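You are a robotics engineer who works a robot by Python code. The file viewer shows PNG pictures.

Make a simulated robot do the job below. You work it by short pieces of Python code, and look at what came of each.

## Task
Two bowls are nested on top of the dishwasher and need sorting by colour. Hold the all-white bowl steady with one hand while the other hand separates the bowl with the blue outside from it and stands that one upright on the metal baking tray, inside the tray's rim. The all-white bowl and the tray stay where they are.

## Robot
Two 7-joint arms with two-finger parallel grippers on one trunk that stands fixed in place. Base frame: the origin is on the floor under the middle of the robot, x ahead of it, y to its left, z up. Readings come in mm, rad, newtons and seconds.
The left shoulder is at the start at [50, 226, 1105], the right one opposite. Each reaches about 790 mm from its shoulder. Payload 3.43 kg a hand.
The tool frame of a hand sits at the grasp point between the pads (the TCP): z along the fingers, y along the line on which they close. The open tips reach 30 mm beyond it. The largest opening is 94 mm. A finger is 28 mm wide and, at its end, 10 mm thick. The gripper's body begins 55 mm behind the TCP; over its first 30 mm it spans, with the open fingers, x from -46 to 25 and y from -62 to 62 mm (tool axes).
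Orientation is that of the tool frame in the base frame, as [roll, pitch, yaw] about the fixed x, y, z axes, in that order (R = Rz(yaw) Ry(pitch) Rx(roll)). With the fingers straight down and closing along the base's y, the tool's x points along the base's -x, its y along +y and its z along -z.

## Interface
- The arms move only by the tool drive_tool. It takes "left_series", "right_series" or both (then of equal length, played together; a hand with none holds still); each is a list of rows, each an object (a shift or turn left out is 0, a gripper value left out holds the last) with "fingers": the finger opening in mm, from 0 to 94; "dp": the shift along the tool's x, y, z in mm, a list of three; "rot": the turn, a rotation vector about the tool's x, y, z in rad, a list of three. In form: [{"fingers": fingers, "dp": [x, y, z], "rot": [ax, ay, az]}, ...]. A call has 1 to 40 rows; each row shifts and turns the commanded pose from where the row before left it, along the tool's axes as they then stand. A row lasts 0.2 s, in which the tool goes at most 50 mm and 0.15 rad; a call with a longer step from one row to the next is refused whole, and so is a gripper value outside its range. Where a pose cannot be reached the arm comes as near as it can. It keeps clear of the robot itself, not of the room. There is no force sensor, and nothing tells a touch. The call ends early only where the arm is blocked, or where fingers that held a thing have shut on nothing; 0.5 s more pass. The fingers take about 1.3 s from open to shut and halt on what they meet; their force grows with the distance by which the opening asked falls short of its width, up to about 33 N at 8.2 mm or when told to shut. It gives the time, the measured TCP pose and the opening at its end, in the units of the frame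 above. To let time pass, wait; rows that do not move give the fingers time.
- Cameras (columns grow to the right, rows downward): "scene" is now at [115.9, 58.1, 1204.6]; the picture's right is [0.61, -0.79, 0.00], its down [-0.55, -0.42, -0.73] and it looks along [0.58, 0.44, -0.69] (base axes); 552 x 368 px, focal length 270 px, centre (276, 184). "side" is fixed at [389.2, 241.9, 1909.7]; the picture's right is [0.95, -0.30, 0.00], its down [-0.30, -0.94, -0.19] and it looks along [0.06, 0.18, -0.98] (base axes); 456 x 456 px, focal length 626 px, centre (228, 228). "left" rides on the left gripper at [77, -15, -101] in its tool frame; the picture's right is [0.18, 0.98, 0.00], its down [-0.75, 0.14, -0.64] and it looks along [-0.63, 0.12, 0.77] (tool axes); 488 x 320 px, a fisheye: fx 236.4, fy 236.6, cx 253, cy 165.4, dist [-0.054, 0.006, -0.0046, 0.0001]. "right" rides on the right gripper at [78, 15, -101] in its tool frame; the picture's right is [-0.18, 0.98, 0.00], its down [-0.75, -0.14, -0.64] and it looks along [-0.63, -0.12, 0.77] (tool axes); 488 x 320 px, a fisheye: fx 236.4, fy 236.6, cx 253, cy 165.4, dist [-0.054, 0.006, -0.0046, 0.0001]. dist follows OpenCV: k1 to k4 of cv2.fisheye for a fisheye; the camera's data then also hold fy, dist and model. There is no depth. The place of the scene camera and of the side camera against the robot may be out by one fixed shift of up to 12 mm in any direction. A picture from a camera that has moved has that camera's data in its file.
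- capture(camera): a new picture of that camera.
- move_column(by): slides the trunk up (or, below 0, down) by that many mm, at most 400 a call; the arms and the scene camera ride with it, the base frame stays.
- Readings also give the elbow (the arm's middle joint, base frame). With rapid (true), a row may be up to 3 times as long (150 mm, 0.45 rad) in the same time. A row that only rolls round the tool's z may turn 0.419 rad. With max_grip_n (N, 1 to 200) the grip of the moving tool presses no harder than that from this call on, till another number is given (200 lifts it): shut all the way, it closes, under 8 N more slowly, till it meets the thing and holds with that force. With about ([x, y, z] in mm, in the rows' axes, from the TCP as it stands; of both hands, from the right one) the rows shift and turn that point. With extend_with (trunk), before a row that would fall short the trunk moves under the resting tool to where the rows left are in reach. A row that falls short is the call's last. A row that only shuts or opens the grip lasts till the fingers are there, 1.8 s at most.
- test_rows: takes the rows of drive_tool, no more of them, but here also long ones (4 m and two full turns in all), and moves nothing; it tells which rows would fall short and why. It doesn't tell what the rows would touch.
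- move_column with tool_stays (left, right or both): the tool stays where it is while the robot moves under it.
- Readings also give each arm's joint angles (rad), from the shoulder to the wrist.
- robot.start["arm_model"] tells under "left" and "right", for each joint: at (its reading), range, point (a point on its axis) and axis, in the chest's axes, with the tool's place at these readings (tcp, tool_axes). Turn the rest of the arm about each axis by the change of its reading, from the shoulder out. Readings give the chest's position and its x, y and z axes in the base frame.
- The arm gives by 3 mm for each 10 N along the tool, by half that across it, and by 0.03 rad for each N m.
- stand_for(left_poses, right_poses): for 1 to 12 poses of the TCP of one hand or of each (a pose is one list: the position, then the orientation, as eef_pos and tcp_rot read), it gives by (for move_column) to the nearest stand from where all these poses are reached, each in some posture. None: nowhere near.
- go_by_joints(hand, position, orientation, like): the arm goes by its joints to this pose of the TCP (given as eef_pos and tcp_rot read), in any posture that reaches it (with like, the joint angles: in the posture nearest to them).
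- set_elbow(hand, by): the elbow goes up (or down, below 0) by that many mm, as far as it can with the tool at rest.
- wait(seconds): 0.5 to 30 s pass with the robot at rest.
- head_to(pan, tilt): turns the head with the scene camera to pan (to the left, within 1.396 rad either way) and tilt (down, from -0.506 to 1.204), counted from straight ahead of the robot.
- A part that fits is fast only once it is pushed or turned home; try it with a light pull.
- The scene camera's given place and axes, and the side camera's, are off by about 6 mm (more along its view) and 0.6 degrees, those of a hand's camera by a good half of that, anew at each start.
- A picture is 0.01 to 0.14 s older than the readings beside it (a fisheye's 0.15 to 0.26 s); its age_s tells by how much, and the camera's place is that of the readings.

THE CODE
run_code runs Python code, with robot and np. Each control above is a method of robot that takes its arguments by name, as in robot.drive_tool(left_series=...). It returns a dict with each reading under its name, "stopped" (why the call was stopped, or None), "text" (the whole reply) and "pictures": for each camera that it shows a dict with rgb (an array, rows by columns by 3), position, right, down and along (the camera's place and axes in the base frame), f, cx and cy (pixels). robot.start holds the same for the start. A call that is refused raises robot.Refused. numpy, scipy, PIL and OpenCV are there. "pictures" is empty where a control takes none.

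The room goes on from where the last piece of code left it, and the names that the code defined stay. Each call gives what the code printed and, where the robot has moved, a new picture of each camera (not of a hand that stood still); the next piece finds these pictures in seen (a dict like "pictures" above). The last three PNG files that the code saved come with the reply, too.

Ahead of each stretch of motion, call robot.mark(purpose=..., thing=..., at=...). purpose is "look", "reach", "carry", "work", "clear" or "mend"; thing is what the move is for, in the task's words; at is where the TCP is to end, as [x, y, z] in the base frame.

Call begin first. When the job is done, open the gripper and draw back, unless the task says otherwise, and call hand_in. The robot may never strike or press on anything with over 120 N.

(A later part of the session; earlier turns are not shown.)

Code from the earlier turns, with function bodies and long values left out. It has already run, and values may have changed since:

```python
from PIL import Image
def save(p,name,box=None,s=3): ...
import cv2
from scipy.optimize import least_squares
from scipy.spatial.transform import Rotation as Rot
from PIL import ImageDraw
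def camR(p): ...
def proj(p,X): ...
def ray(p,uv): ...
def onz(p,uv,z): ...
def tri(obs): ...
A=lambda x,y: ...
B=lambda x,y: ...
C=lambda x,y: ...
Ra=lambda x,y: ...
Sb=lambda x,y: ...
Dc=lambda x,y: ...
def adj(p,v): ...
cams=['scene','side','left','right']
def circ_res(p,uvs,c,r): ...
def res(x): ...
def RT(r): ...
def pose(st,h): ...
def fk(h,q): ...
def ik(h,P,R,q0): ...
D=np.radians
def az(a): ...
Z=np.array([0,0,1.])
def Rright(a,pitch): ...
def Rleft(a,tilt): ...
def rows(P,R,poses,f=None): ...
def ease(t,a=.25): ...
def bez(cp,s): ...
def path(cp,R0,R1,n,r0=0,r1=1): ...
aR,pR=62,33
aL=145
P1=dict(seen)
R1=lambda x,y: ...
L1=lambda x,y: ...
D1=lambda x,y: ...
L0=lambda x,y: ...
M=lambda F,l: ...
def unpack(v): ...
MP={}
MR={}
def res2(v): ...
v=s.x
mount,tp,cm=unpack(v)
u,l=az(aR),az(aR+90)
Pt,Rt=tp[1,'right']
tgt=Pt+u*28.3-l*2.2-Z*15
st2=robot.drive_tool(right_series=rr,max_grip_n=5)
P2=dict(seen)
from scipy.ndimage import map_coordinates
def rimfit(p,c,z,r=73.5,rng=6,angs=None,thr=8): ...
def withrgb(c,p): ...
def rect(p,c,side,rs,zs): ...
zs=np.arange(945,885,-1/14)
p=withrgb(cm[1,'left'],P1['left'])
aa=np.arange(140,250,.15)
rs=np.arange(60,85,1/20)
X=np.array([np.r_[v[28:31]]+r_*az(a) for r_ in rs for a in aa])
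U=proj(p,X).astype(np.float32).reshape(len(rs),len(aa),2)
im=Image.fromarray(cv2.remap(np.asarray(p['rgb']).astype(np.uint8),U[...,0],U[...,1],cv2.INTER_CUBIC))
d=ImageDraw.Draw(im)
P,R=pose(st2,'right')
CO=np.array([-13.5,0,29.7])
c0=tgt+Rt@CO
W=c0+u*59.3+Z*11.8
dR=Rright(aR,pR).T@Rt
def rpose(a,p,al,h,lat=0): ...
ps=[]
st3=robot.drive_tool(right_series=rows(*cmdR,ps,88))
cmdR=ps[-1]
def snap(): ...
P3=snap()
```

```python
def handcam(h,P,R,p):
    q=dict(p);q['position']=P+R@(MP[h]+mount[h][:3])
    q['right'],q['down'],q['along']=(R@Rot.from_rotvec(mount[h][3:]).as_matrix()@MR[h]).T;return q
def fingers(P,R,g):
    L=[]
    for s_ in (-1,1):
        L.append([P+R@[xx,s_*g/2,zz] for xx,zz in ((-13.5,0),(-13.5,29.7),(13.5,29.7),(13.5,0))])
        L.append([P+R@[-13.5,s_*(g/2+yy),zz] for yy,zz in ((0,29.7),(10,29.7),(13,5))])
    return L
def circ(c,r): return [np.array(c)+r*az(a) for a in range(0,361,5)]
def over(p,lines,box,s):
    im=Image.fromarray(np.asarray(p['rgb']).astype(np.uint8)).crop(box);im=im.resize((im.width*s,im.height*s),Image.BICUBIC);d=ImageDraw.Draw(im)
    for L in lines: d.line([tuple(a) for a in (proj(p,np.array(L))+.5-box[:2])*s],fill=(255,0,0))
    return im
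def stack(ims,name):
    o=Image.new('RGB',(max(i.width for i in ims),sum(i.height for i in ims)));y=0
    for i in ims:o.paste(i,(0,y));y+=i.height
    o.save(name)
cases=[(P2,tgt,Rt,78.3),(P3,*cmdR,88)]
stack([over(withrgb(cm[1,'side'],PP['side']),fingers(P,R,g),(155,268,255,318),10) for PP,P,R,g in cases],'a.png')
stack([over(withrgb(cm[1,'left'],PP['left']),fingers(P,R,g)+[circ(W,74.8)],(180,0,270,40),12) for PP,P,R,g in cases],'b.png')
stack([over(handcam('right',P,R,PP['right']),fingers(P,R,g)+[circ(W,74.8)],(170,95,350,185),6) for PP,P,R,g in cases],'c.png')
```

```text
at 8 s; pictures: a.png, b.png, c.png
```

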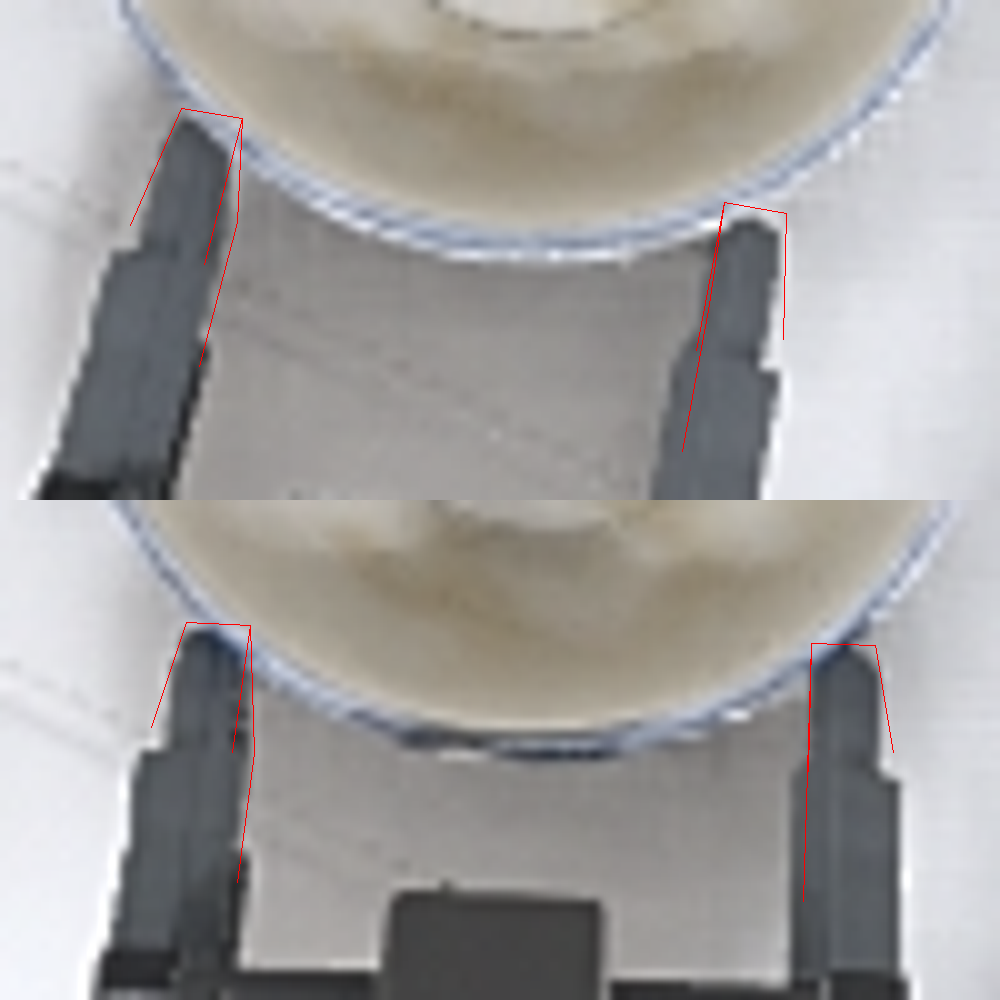

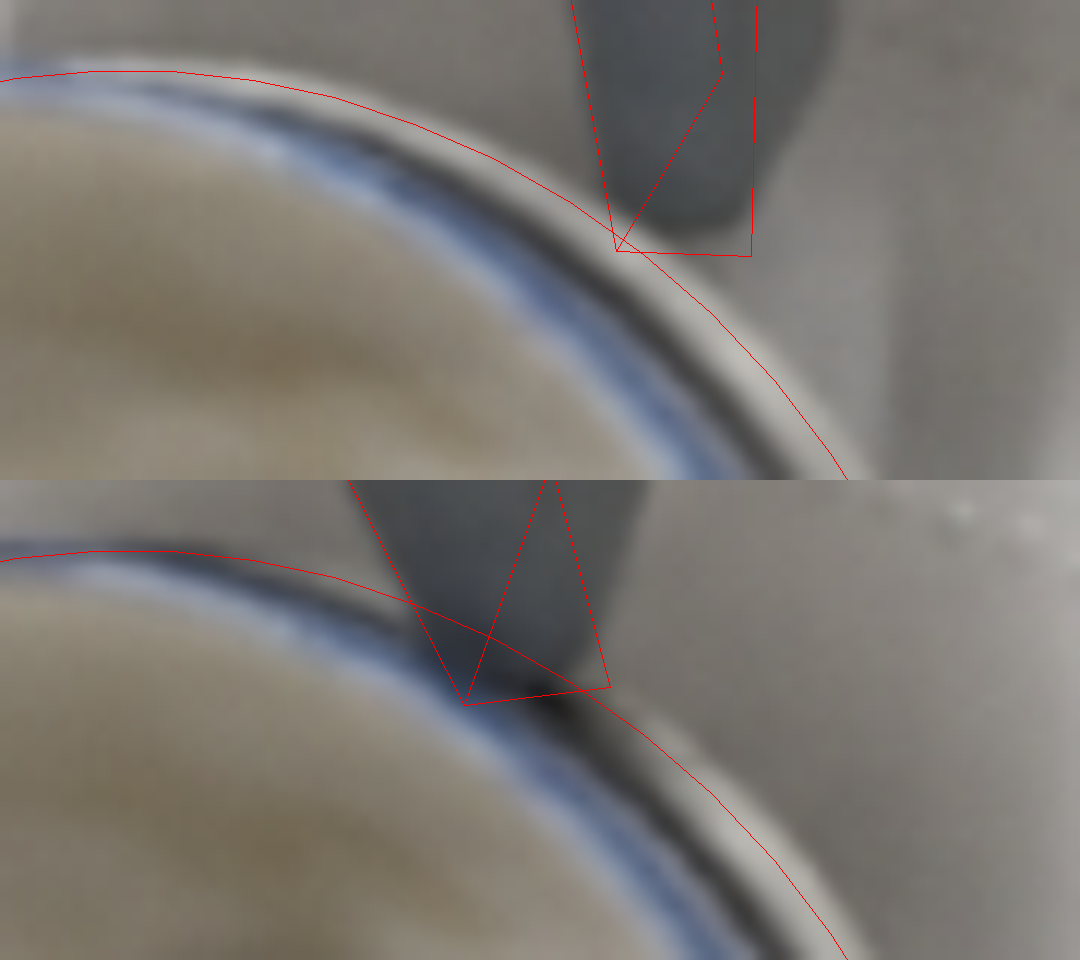

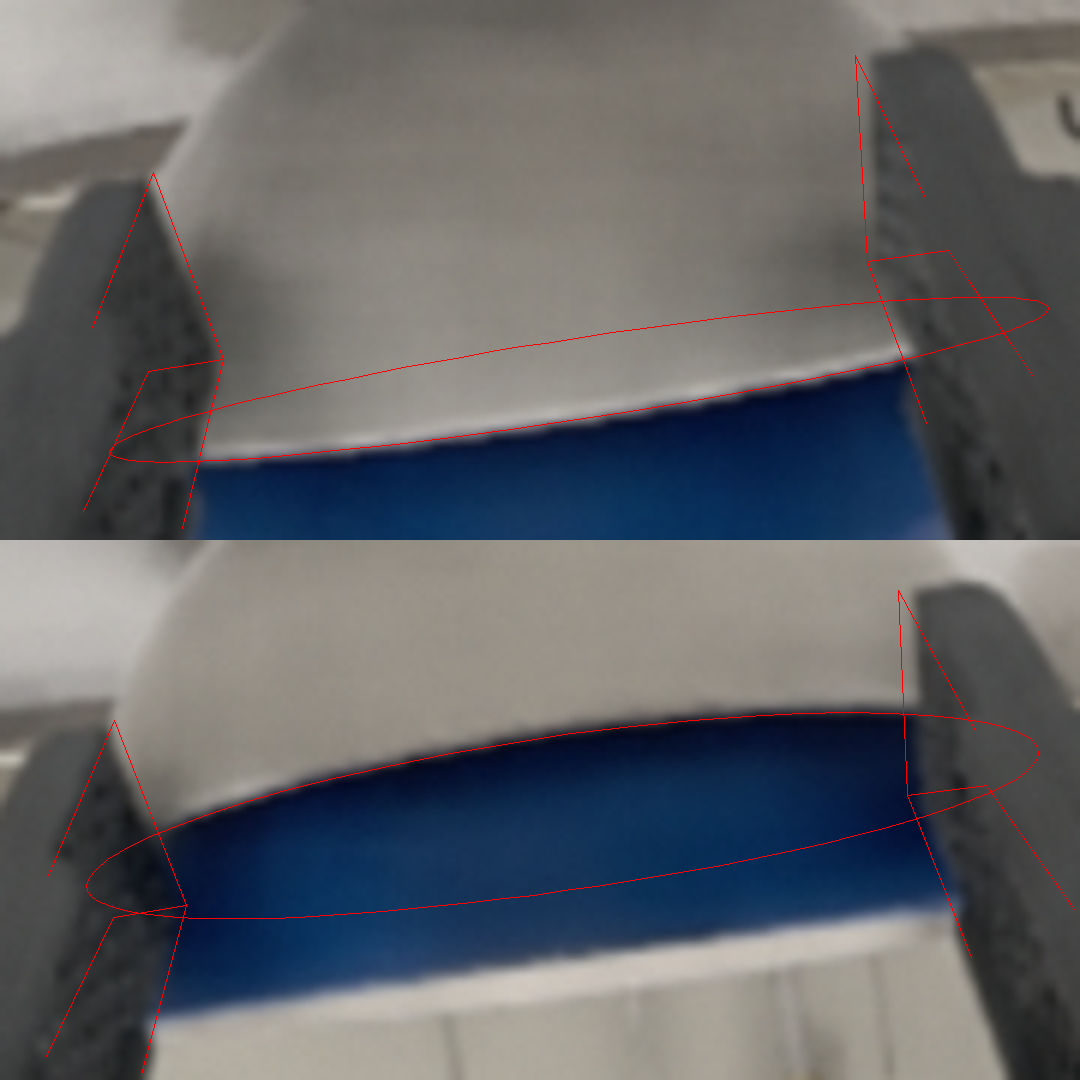

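```python
ps=[rpose(70,43,*a) for a in ((55.0,7.2,.3),(53.9,5.3,.5),(53.6,3.6,.5),(53.6,2.3,.5))]
robot.mark(purpose='reach',thing='all-white bowl',at=[float(a) for a in ps[-1][0]])
st4=robot.drive_tool(right_series=rows(*cmdR,ps)+[{'dp':[0,0,0]},{'fingers':83}],max_grip_n=4);cmdR=ps[-1]
print(st4['text'],cmdR[0])
P4=snap()
print(rimfit(withrgb(cm[1,'side'],P4['side']),[399,401],939),rimfit(withrgb(cm[1,'left'],P4['left']),[399,401],939))
cases=[cases[1],(P4,*cmdR,st4['right_finger_gap'])]
stack([over(withrgb(cm[1,'side'],PP['side']),fingers(P,R,g),(155,268,255,318),10) for PP,P,R,g in cases],'a.png')
stack([over(withrgb(cm[1,'left'],PP['left']),fingers(P,R,g)+[circ(W,74.8)],(180,0,270,40),12) for PP,P,R,g in cases],'b.png')
stack([over(handcam('right',P,R,PP['right']),fingers(P,R,g)+[circ(W,74.8)],(170,95,350,185),6) for PP,P,R,g in cases],'c.png')
```

```text
time_s: 9.7
left_eef_pos: [323.2, 447.3, 1005.9]
left_tcp_rot: [-2.901, -0.003, -2.181]
left_finger_gap: 39.8
left_joint angles: [0.71, 1.962, -0.651, 2.014, 1.983, -1.314, 1.136]
left_elbow: [-7.5, 513.1, 1196.6]
right_eef_pos: [372.3, 322.6, 931.0]
right_tcp_rot: [3.136, 0.83, -1.922]
right_finger_gap: 86.7
right_joint angles: [1.703, -0.382, -1.85, 1.297, -1.913, 0.578, -2.372]
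right_elbow: [323.5, -93.9, 1136.4]
right joints allow a turn about the tool's z of: [3.316, -0.698]
trunk travel left (down, up): [-133.0, 134.0]
chest position: [-0.3, -0.9, 1107.0]
chest axes: [[1.0, 0.0, 0.0007], [0.0, 1.0, 0.0008], [-0.0007, -0.0008, 1.0]]
head pan, tilt: [0.653, 0.757] [371.166 323.997 928.178]
(array([399.78 , 402.582,  73.594]), 82, np.float64(0.18)) (array([400.498, 402.08 ,  73.127]), 59, np.float64(0.31))
at 10 s; pictures: scene, side, a.png, b.png, c.png
```

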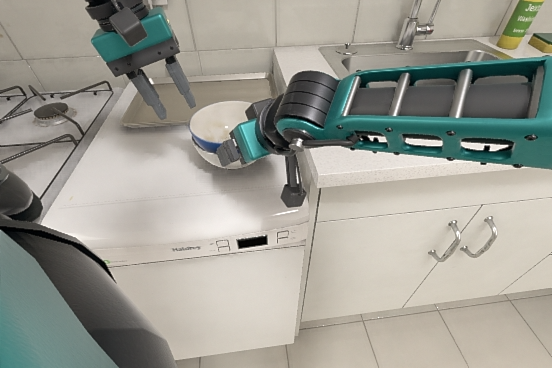

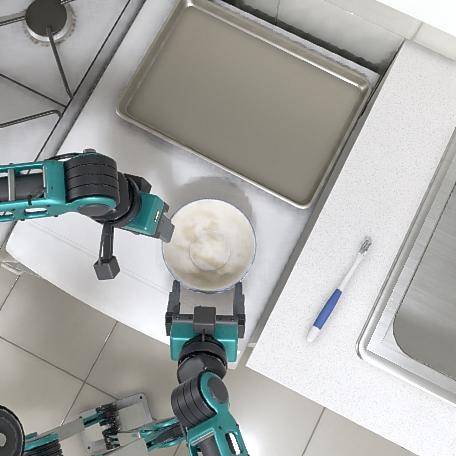

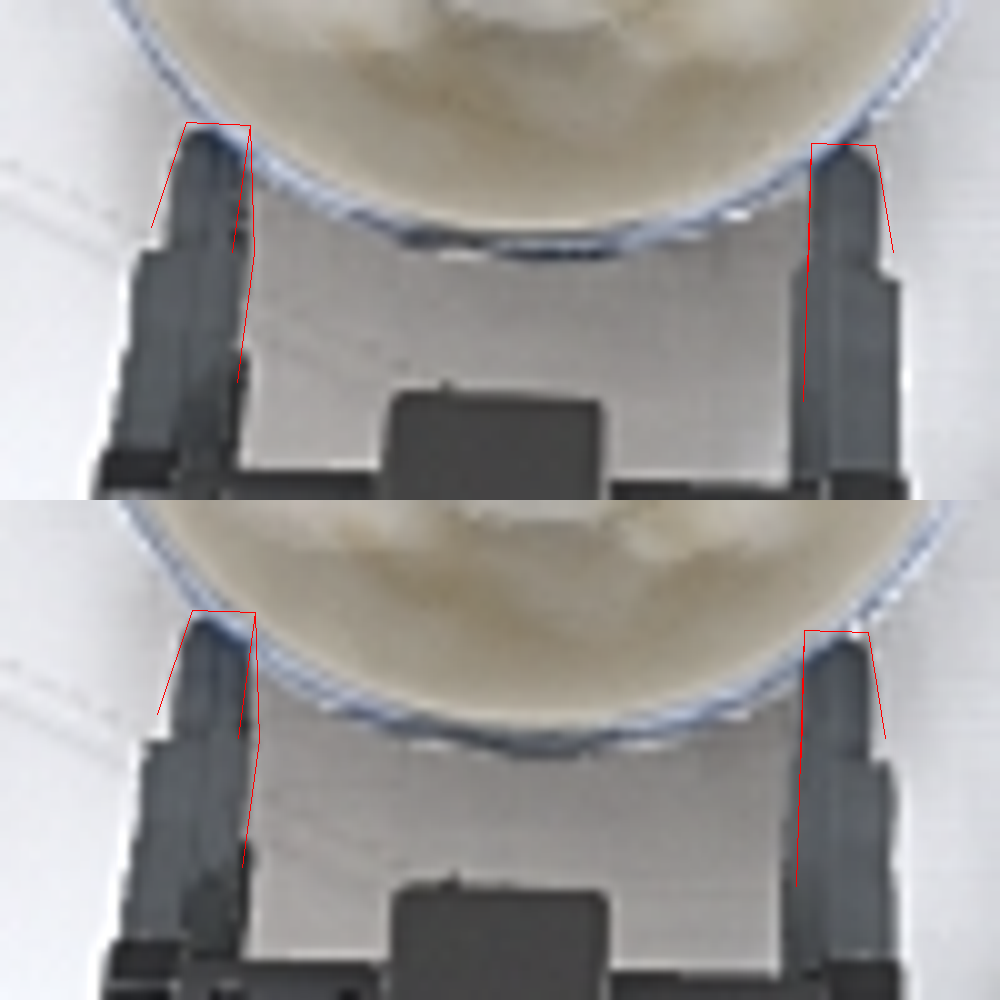

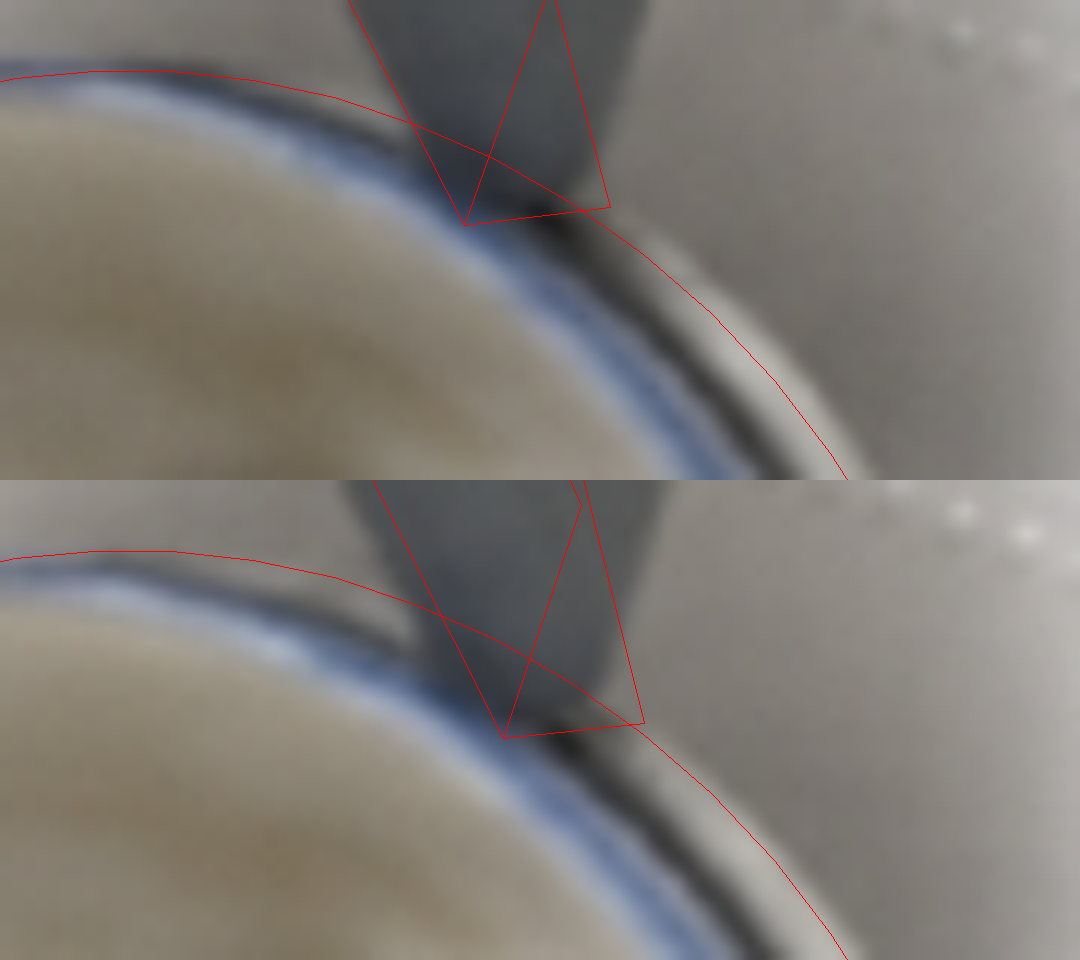

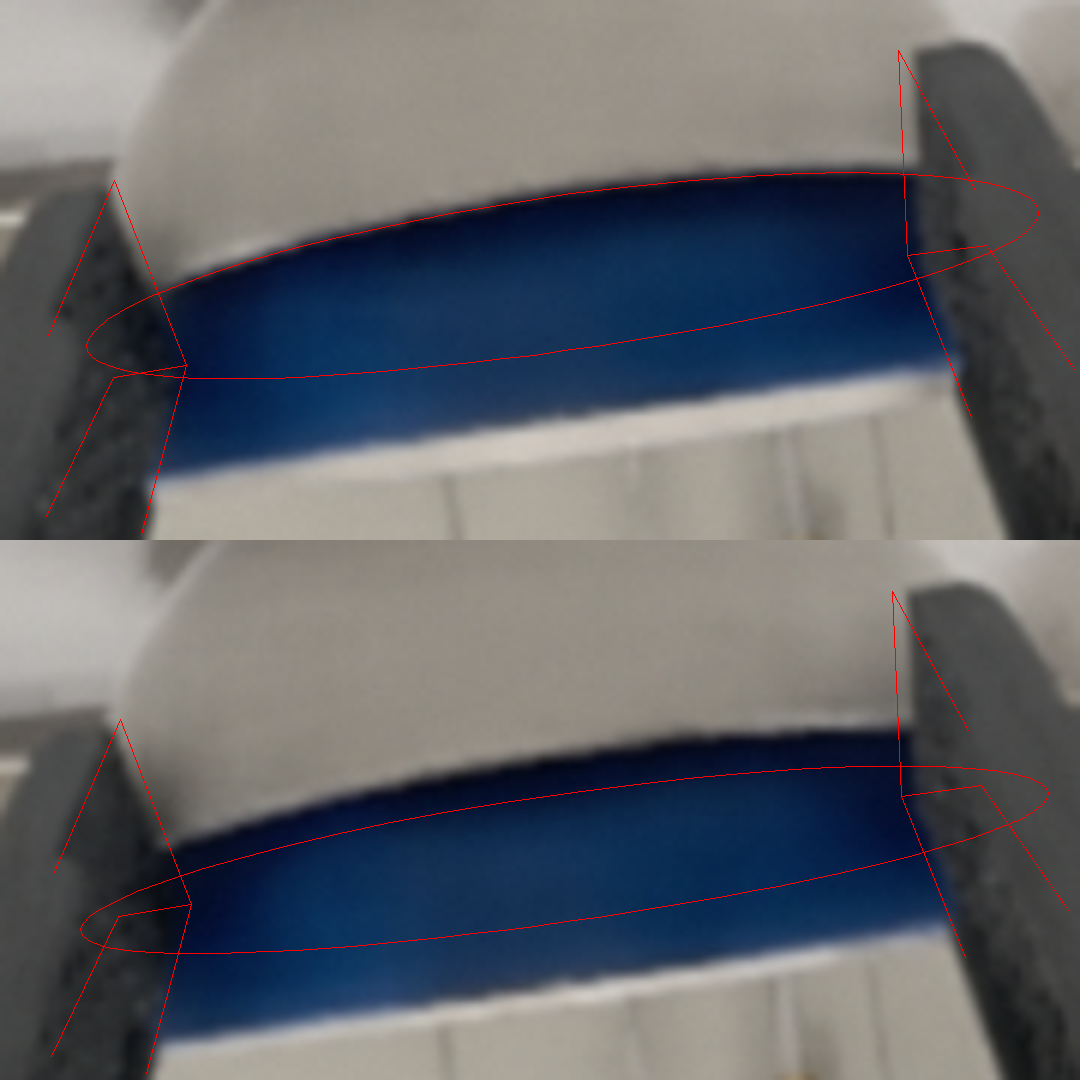

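```python
Bc=np.array([400.2,402.3,939.1])
cmdL=tp[1,'left'];Rg=cmdL[1]
tip=Bc+az(aL)*66.7-Z*20
Pg=tip-Rg[:,2]*29.7
robot.mark(purpose='reach',thing='bowl with the blue outside',at=[float(a) for a in Pg])
ps=path([cmdL[0],Pg-Rg[:,2]*25,Pg],Rg,Rg,6)
st5=robot.drive_tool(left_series=rows(*cmdL,ps,22));cmdL=ps[-1]
print(st5['text'],Pg)
P5=snap()
L=fingers(*cmdL,st5['left_finger_gap'])+[circ(Bc,73.8)]
over(handcam('left',*cmdL,P5['left']),L,(60,0,350,240),4).save('a.png')
over(adj(P5['scene'],mount['scene']),L,(160,80,270,175),9).save('b.png')
over(withrgb(cm[1,'side'],P5['side']),L,(130,190,270,320),7).save('c.png')
```

```text
time_s: 11.3
left_eef_pos: [339.4, 444.0, 948.6]
left_tcp_rot: [-2.899, -0.001, -2.181]
left_finger_gap: 21.9
left_joint angles: [0.639, 1.874, -0.731, 2.018, 1.859, -1.182, 1.173]
left_elbow: [14.4, 518.1, 1174.9]
right_eef_pos: [372.4, 322.8, 931.0]
right_tcp_rot: [3.134, 0.83, -1.924]
right_finger_gap: 86.3
right_joint angles: [1.705, -0.384, -1.85, 1.295, -1.913, 0.578, -2.372]
right_elbow: [323.5, -93.9, 1136.4]
left joints allow a turn about the tool's z of: [4.189, -2.443]
trunk travel left (down, up): [-133.0, 134.0]
chest position: [-0.3, -0.9, 1107.0]
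chest axes: [[1.0, 0.0, 0.0007], [0.0, 1.0, 0.0007], [-0.0007, -0.0007, 1.0]]
head pan, tilt: [0.653, 0.757] [339.768 444.707 947.932]
at 11 s; pictures: scene, left, side, a.png, b.png, c.png
```

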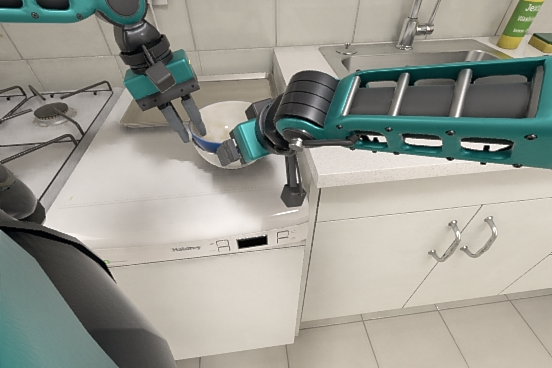

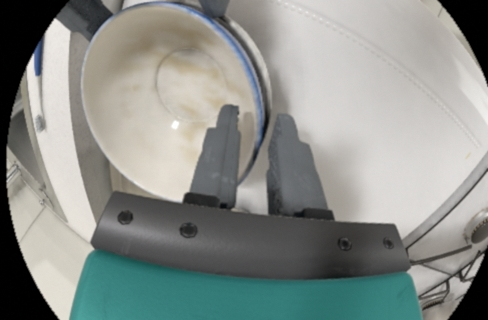

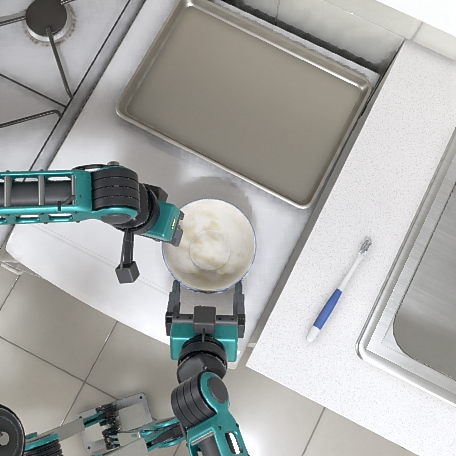

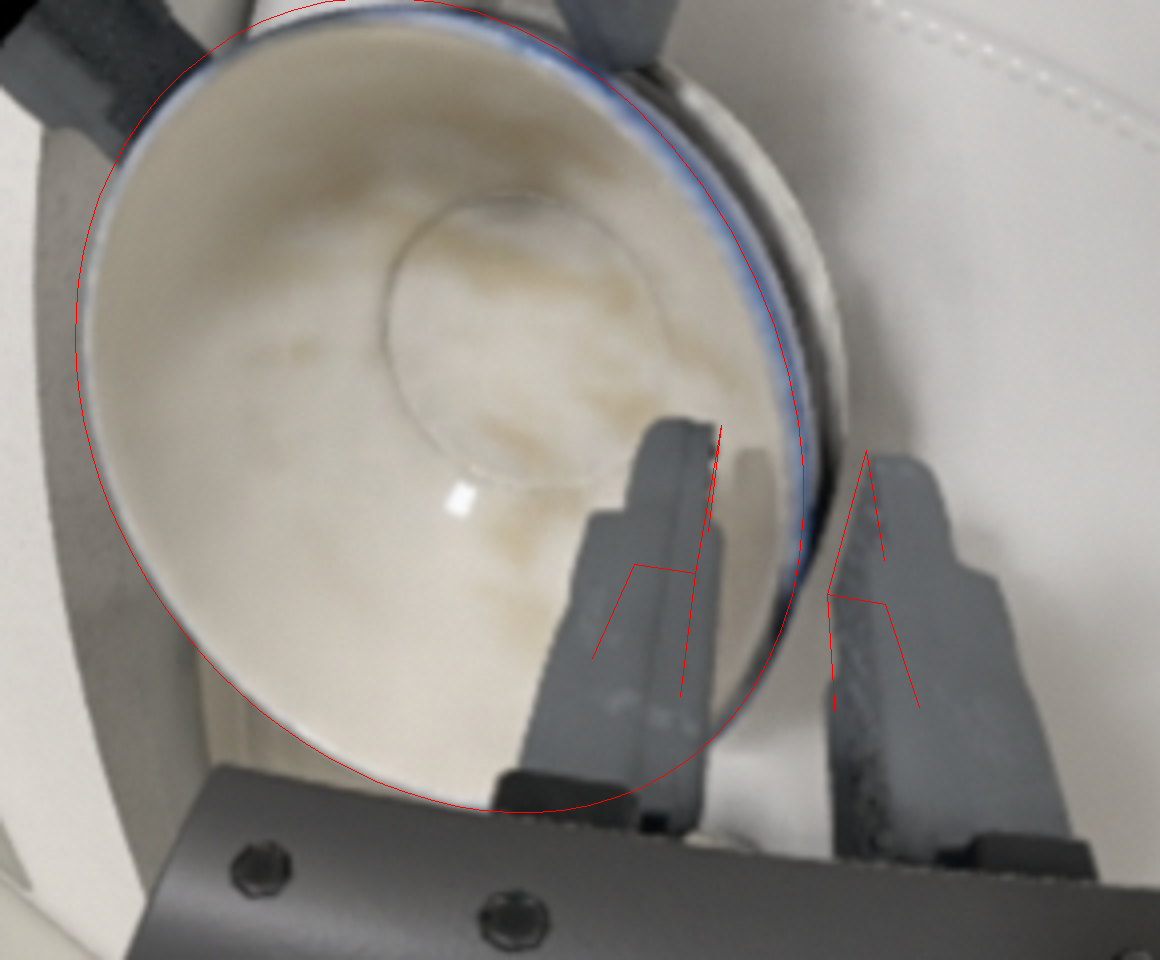

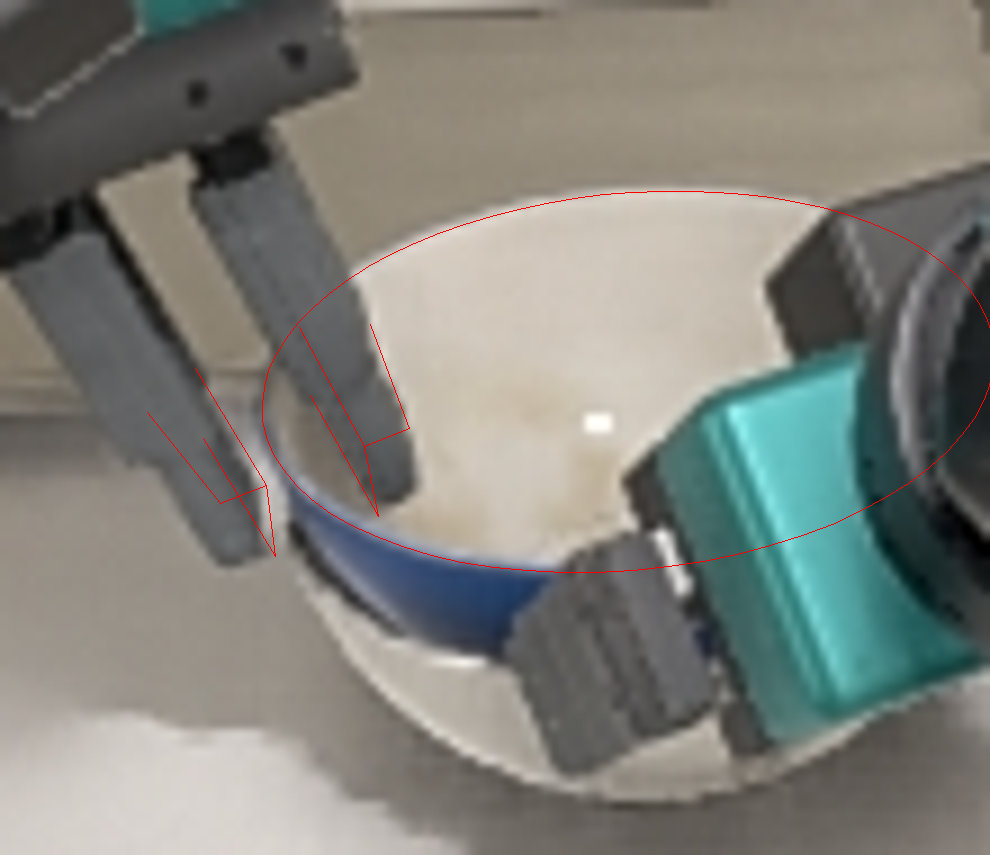

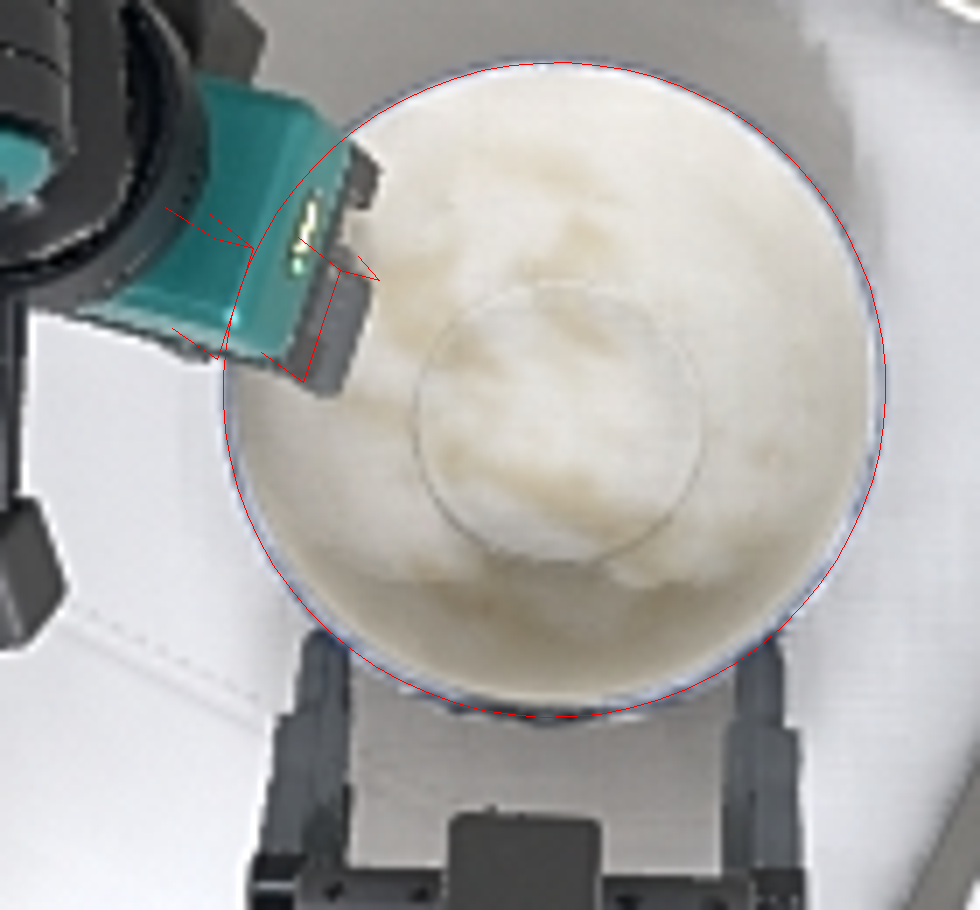

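```python
robot.mark(purpose='reach',thing='bowl with the blue outside',at=[float(a) for a in Pg])
st6=robot.drive_tool(left_series=[{'fingers':0}],max_grip_n=200)
print(st6['text'])
P6=snap()
L=fingers(*cmdL,st6['left_finger_gap'])+[circ(Bc,73.8)]
over(handcam('left',*cmdL,P6['left']),L,(60,0,350,240),4).save('a.png')
over(adj(P6['scene'],mount['scene']),[],(160,80,270,175),9).save('b.png')
stack([over(handcam('right',*cmdR,PP['right']),[circ(W,74.8)],(170,85,350,185),5) for PP in (P5,P6)],'c.png')
for PP in (P5,P6): print(rimfit(withrgb(cm[1,'side'],PP['side']),[399,401],939))
```

```text
time_s: 12.2
left_eef_pos: [340.5, 443.5, 948.5]
left_tcp_rot: [-2.884, -0.002, -2.173]
left_finger_gap: 5.5
left_joint angles: [0.646, 1.881, -0.744, 2.018, 1.869, -1.161, 1.168]
left_elbow: [12.8, 516.4, 1177.0]
right_eef_pos: [372.4, 322.6, 930.8]
right_tcp_rot: [3.132, 0.829, -1.928]
right_finger_gap: 86.0
right_joint angles: [1.703, -0.384, -1.85, 1.295, -1.911, 0.579, -2.37]
right_elbow: [323.5, -93.9, 1136.4]
left joints allow a turn about the tool's z of: [4.189, -2.443]
trunk travel left (down, up): [-133.0, 134.0]
chest position: [-0.2, -0.9, 1107.0]
chest axes: [[1.0, 0.0, 0.0007], [0.0, 1.0, 0.0008], [-0.0007, -0.0008, 1.0]]
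head pan, tilt: [0.653, 0.757]
(array([399.965, 402.747,  73.573]), 79, np.float64(0.2))
(array([400.429, 402.641,  73.648]), 80, np.float64(0.26))
at 12 s; pictures: scene, left, side, a.png, b.png, c.png
```

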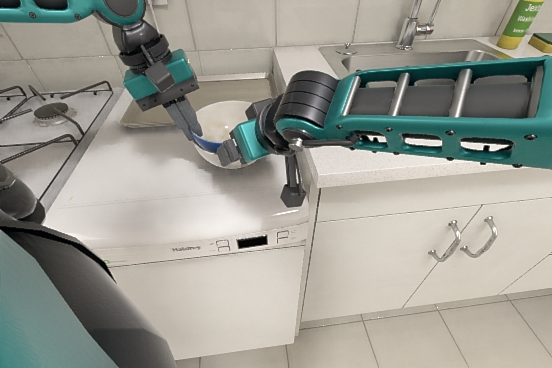

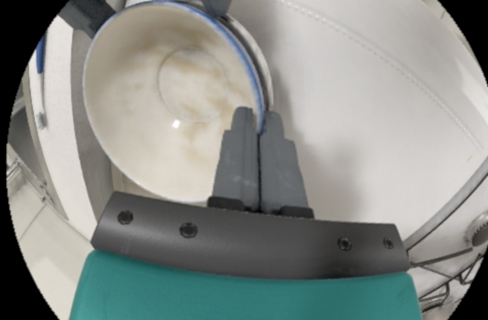

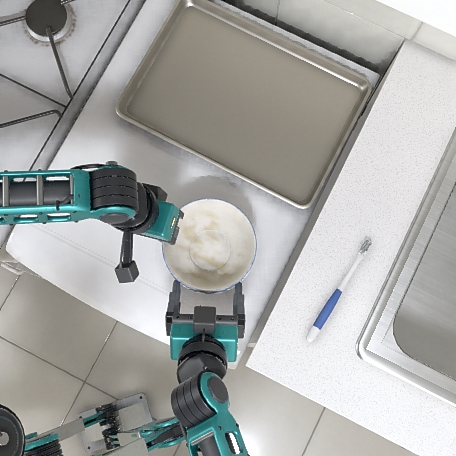

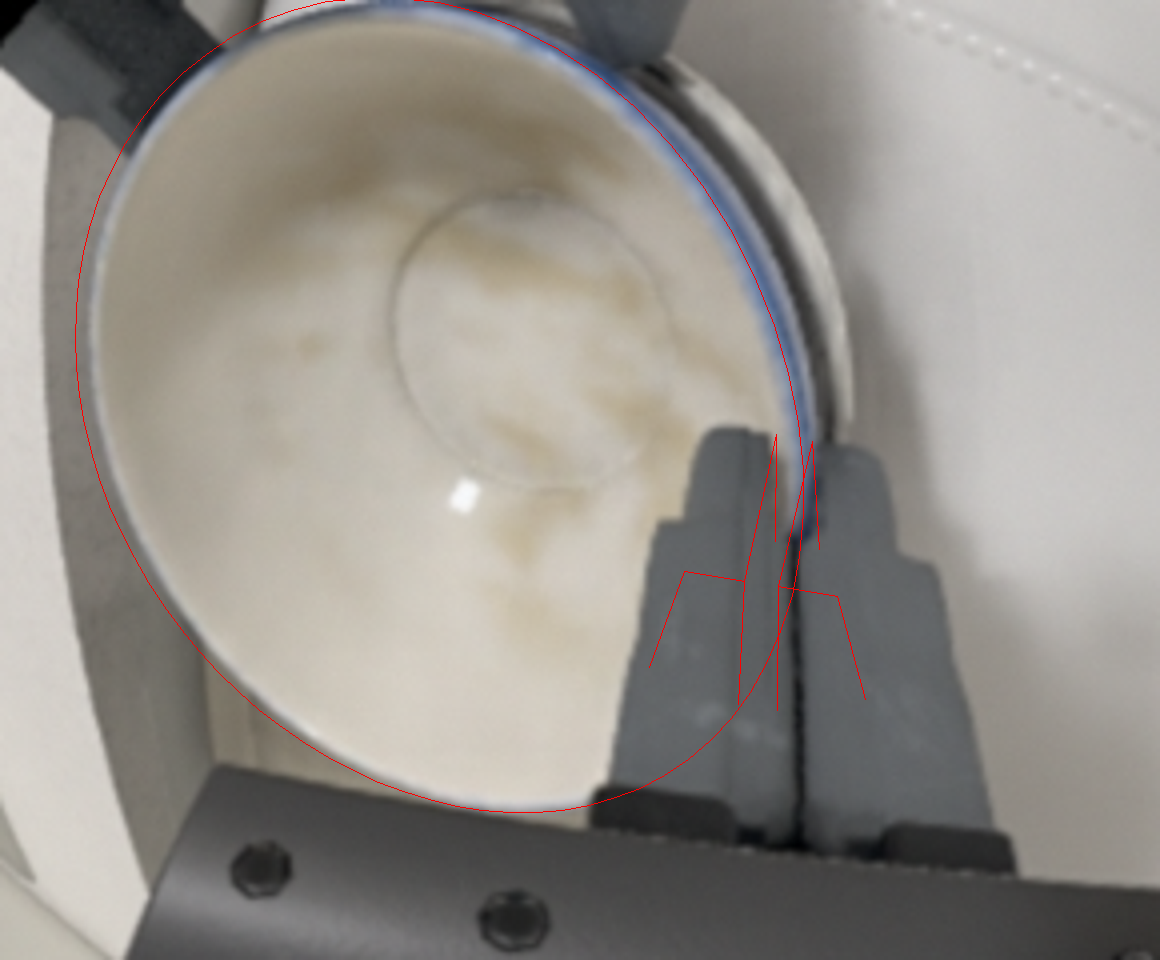

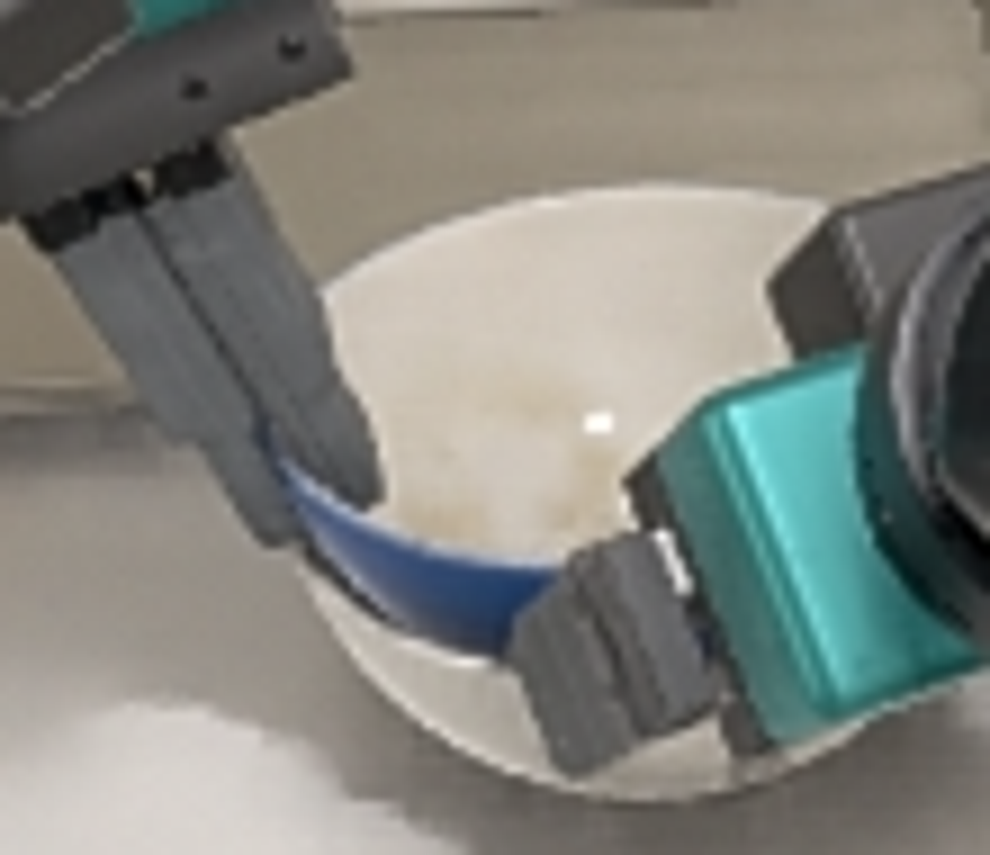

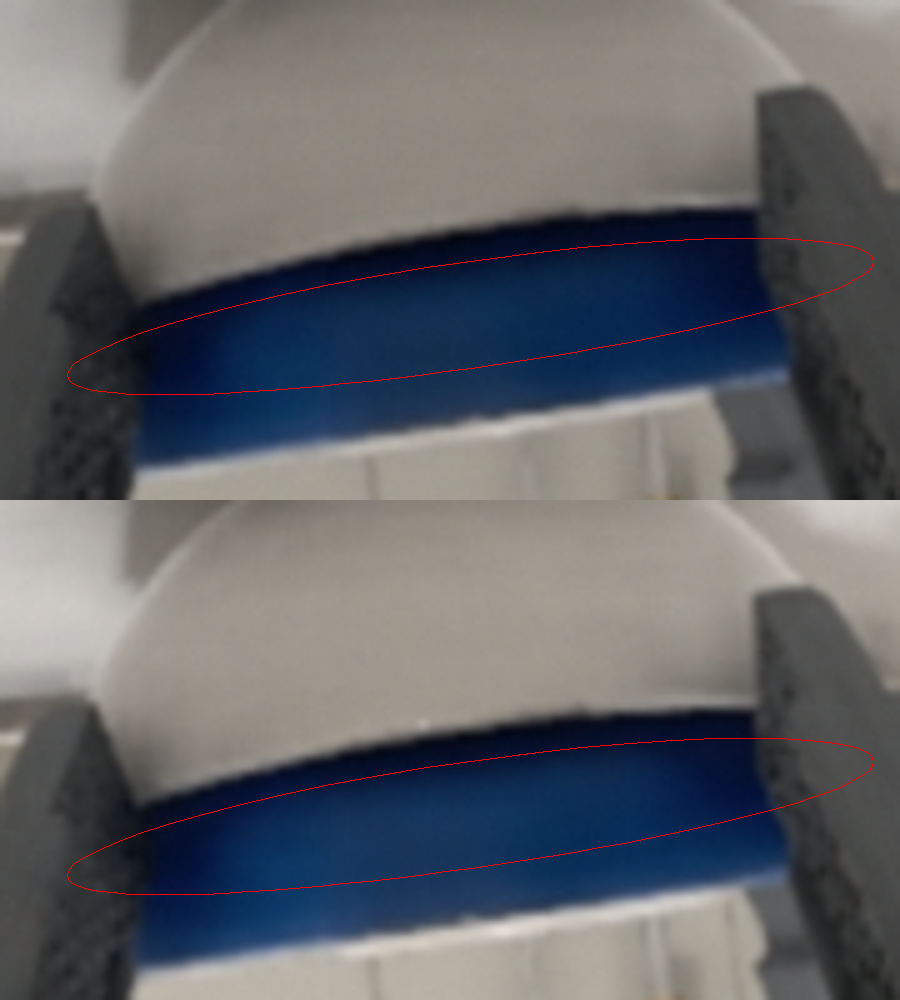

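```python
GP=np.array([0,0,20.])
g0=cmdL[0]+Rg@GP
def tiltR(R,a,deg): return Rot.from_rotvec(az(a+90)*D(deg)).as_matrix()@R
print(tiltR(Rg,aL,3.5)[:,2],Rg[:,2])
ps=[]
for i in range(1,10):
    s_=ease(i/9,.35);Rn=tiltR(Rg,aL,3.5*min(1,i/3))
    ps.append((g0+Z*72*s_+az(70)*4*s_-Rn@GP,Rn))
robot.mark(purpose='carry',thing='bowl with the blue outside',at=[float(a) for a in ps[-1][0]])
st7=robot.drive_tool(left_series=rows(*cmdL,ps));cmdL=ps[-1]
print(st7['text'],cmdL[0],Rot.from_matrix(cmdL[1]).as_euler('xyz'))
P7=snap()
L=[circ(Bc+Z*72+az(70)*4,73.8)]
over(handcam('left',*cmdL,P7['left']),L,(60,0,350,240),4).save('a.png')
over(adj(P7['scene'],mount['scene']),L,(150,40,290,180),7).save('b.png')
over(handcam('right',*cmdR,P7['right']),[circ(W,74.8)],(170,55,350,225),5).save('c.png')
```

```text
[ 0.243 -0.173 -0.954] [ 0.195 -0.14  -0.971]
time_s: 14.5
left_eef_pos: [339.2, 449.3, 1019.2]
left_tcp_rot: [-2.844, 0.002, -2.181]
left_finger_gap: 4.9
left_joint angles: [0.705, 1.922, -0.597, 1.96, 1.995, -1.325, 1.126]
left_elbow: [-1.2, 514.6, 1186.8]
right_eef_pos: [372.2, 322.1, 928.7]
right_tcp_rot: [3.133, 0.829, -1.926]
right_finger_gap: 81.7
right_joint angles: [1.702, -0.386, -1.854, 1.292, -1.913, 0.578, -2.372]
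right_elbow: [322.5, -96.0, 1136.9]
left joints allow a turn about the tool's z of: [4.189, -2.443]
trunk travel left (down, up): [-133.0, 134.0]
chest position: [0.2, -0.5, 1107.0]
chest axes: [[1.0, 0.0, 0.0001], [0.0, 1.0, 0.0002], [-0.0001, -0.0002, 1.0]]
head pan, tilt: [0.653, 0.757] [ 340.172  449.14  1019.603] [-2.838 -0.003 -2.18 ]
at 14 s; pictures: scene, right, left, side, a.png, b.png, c.png
```

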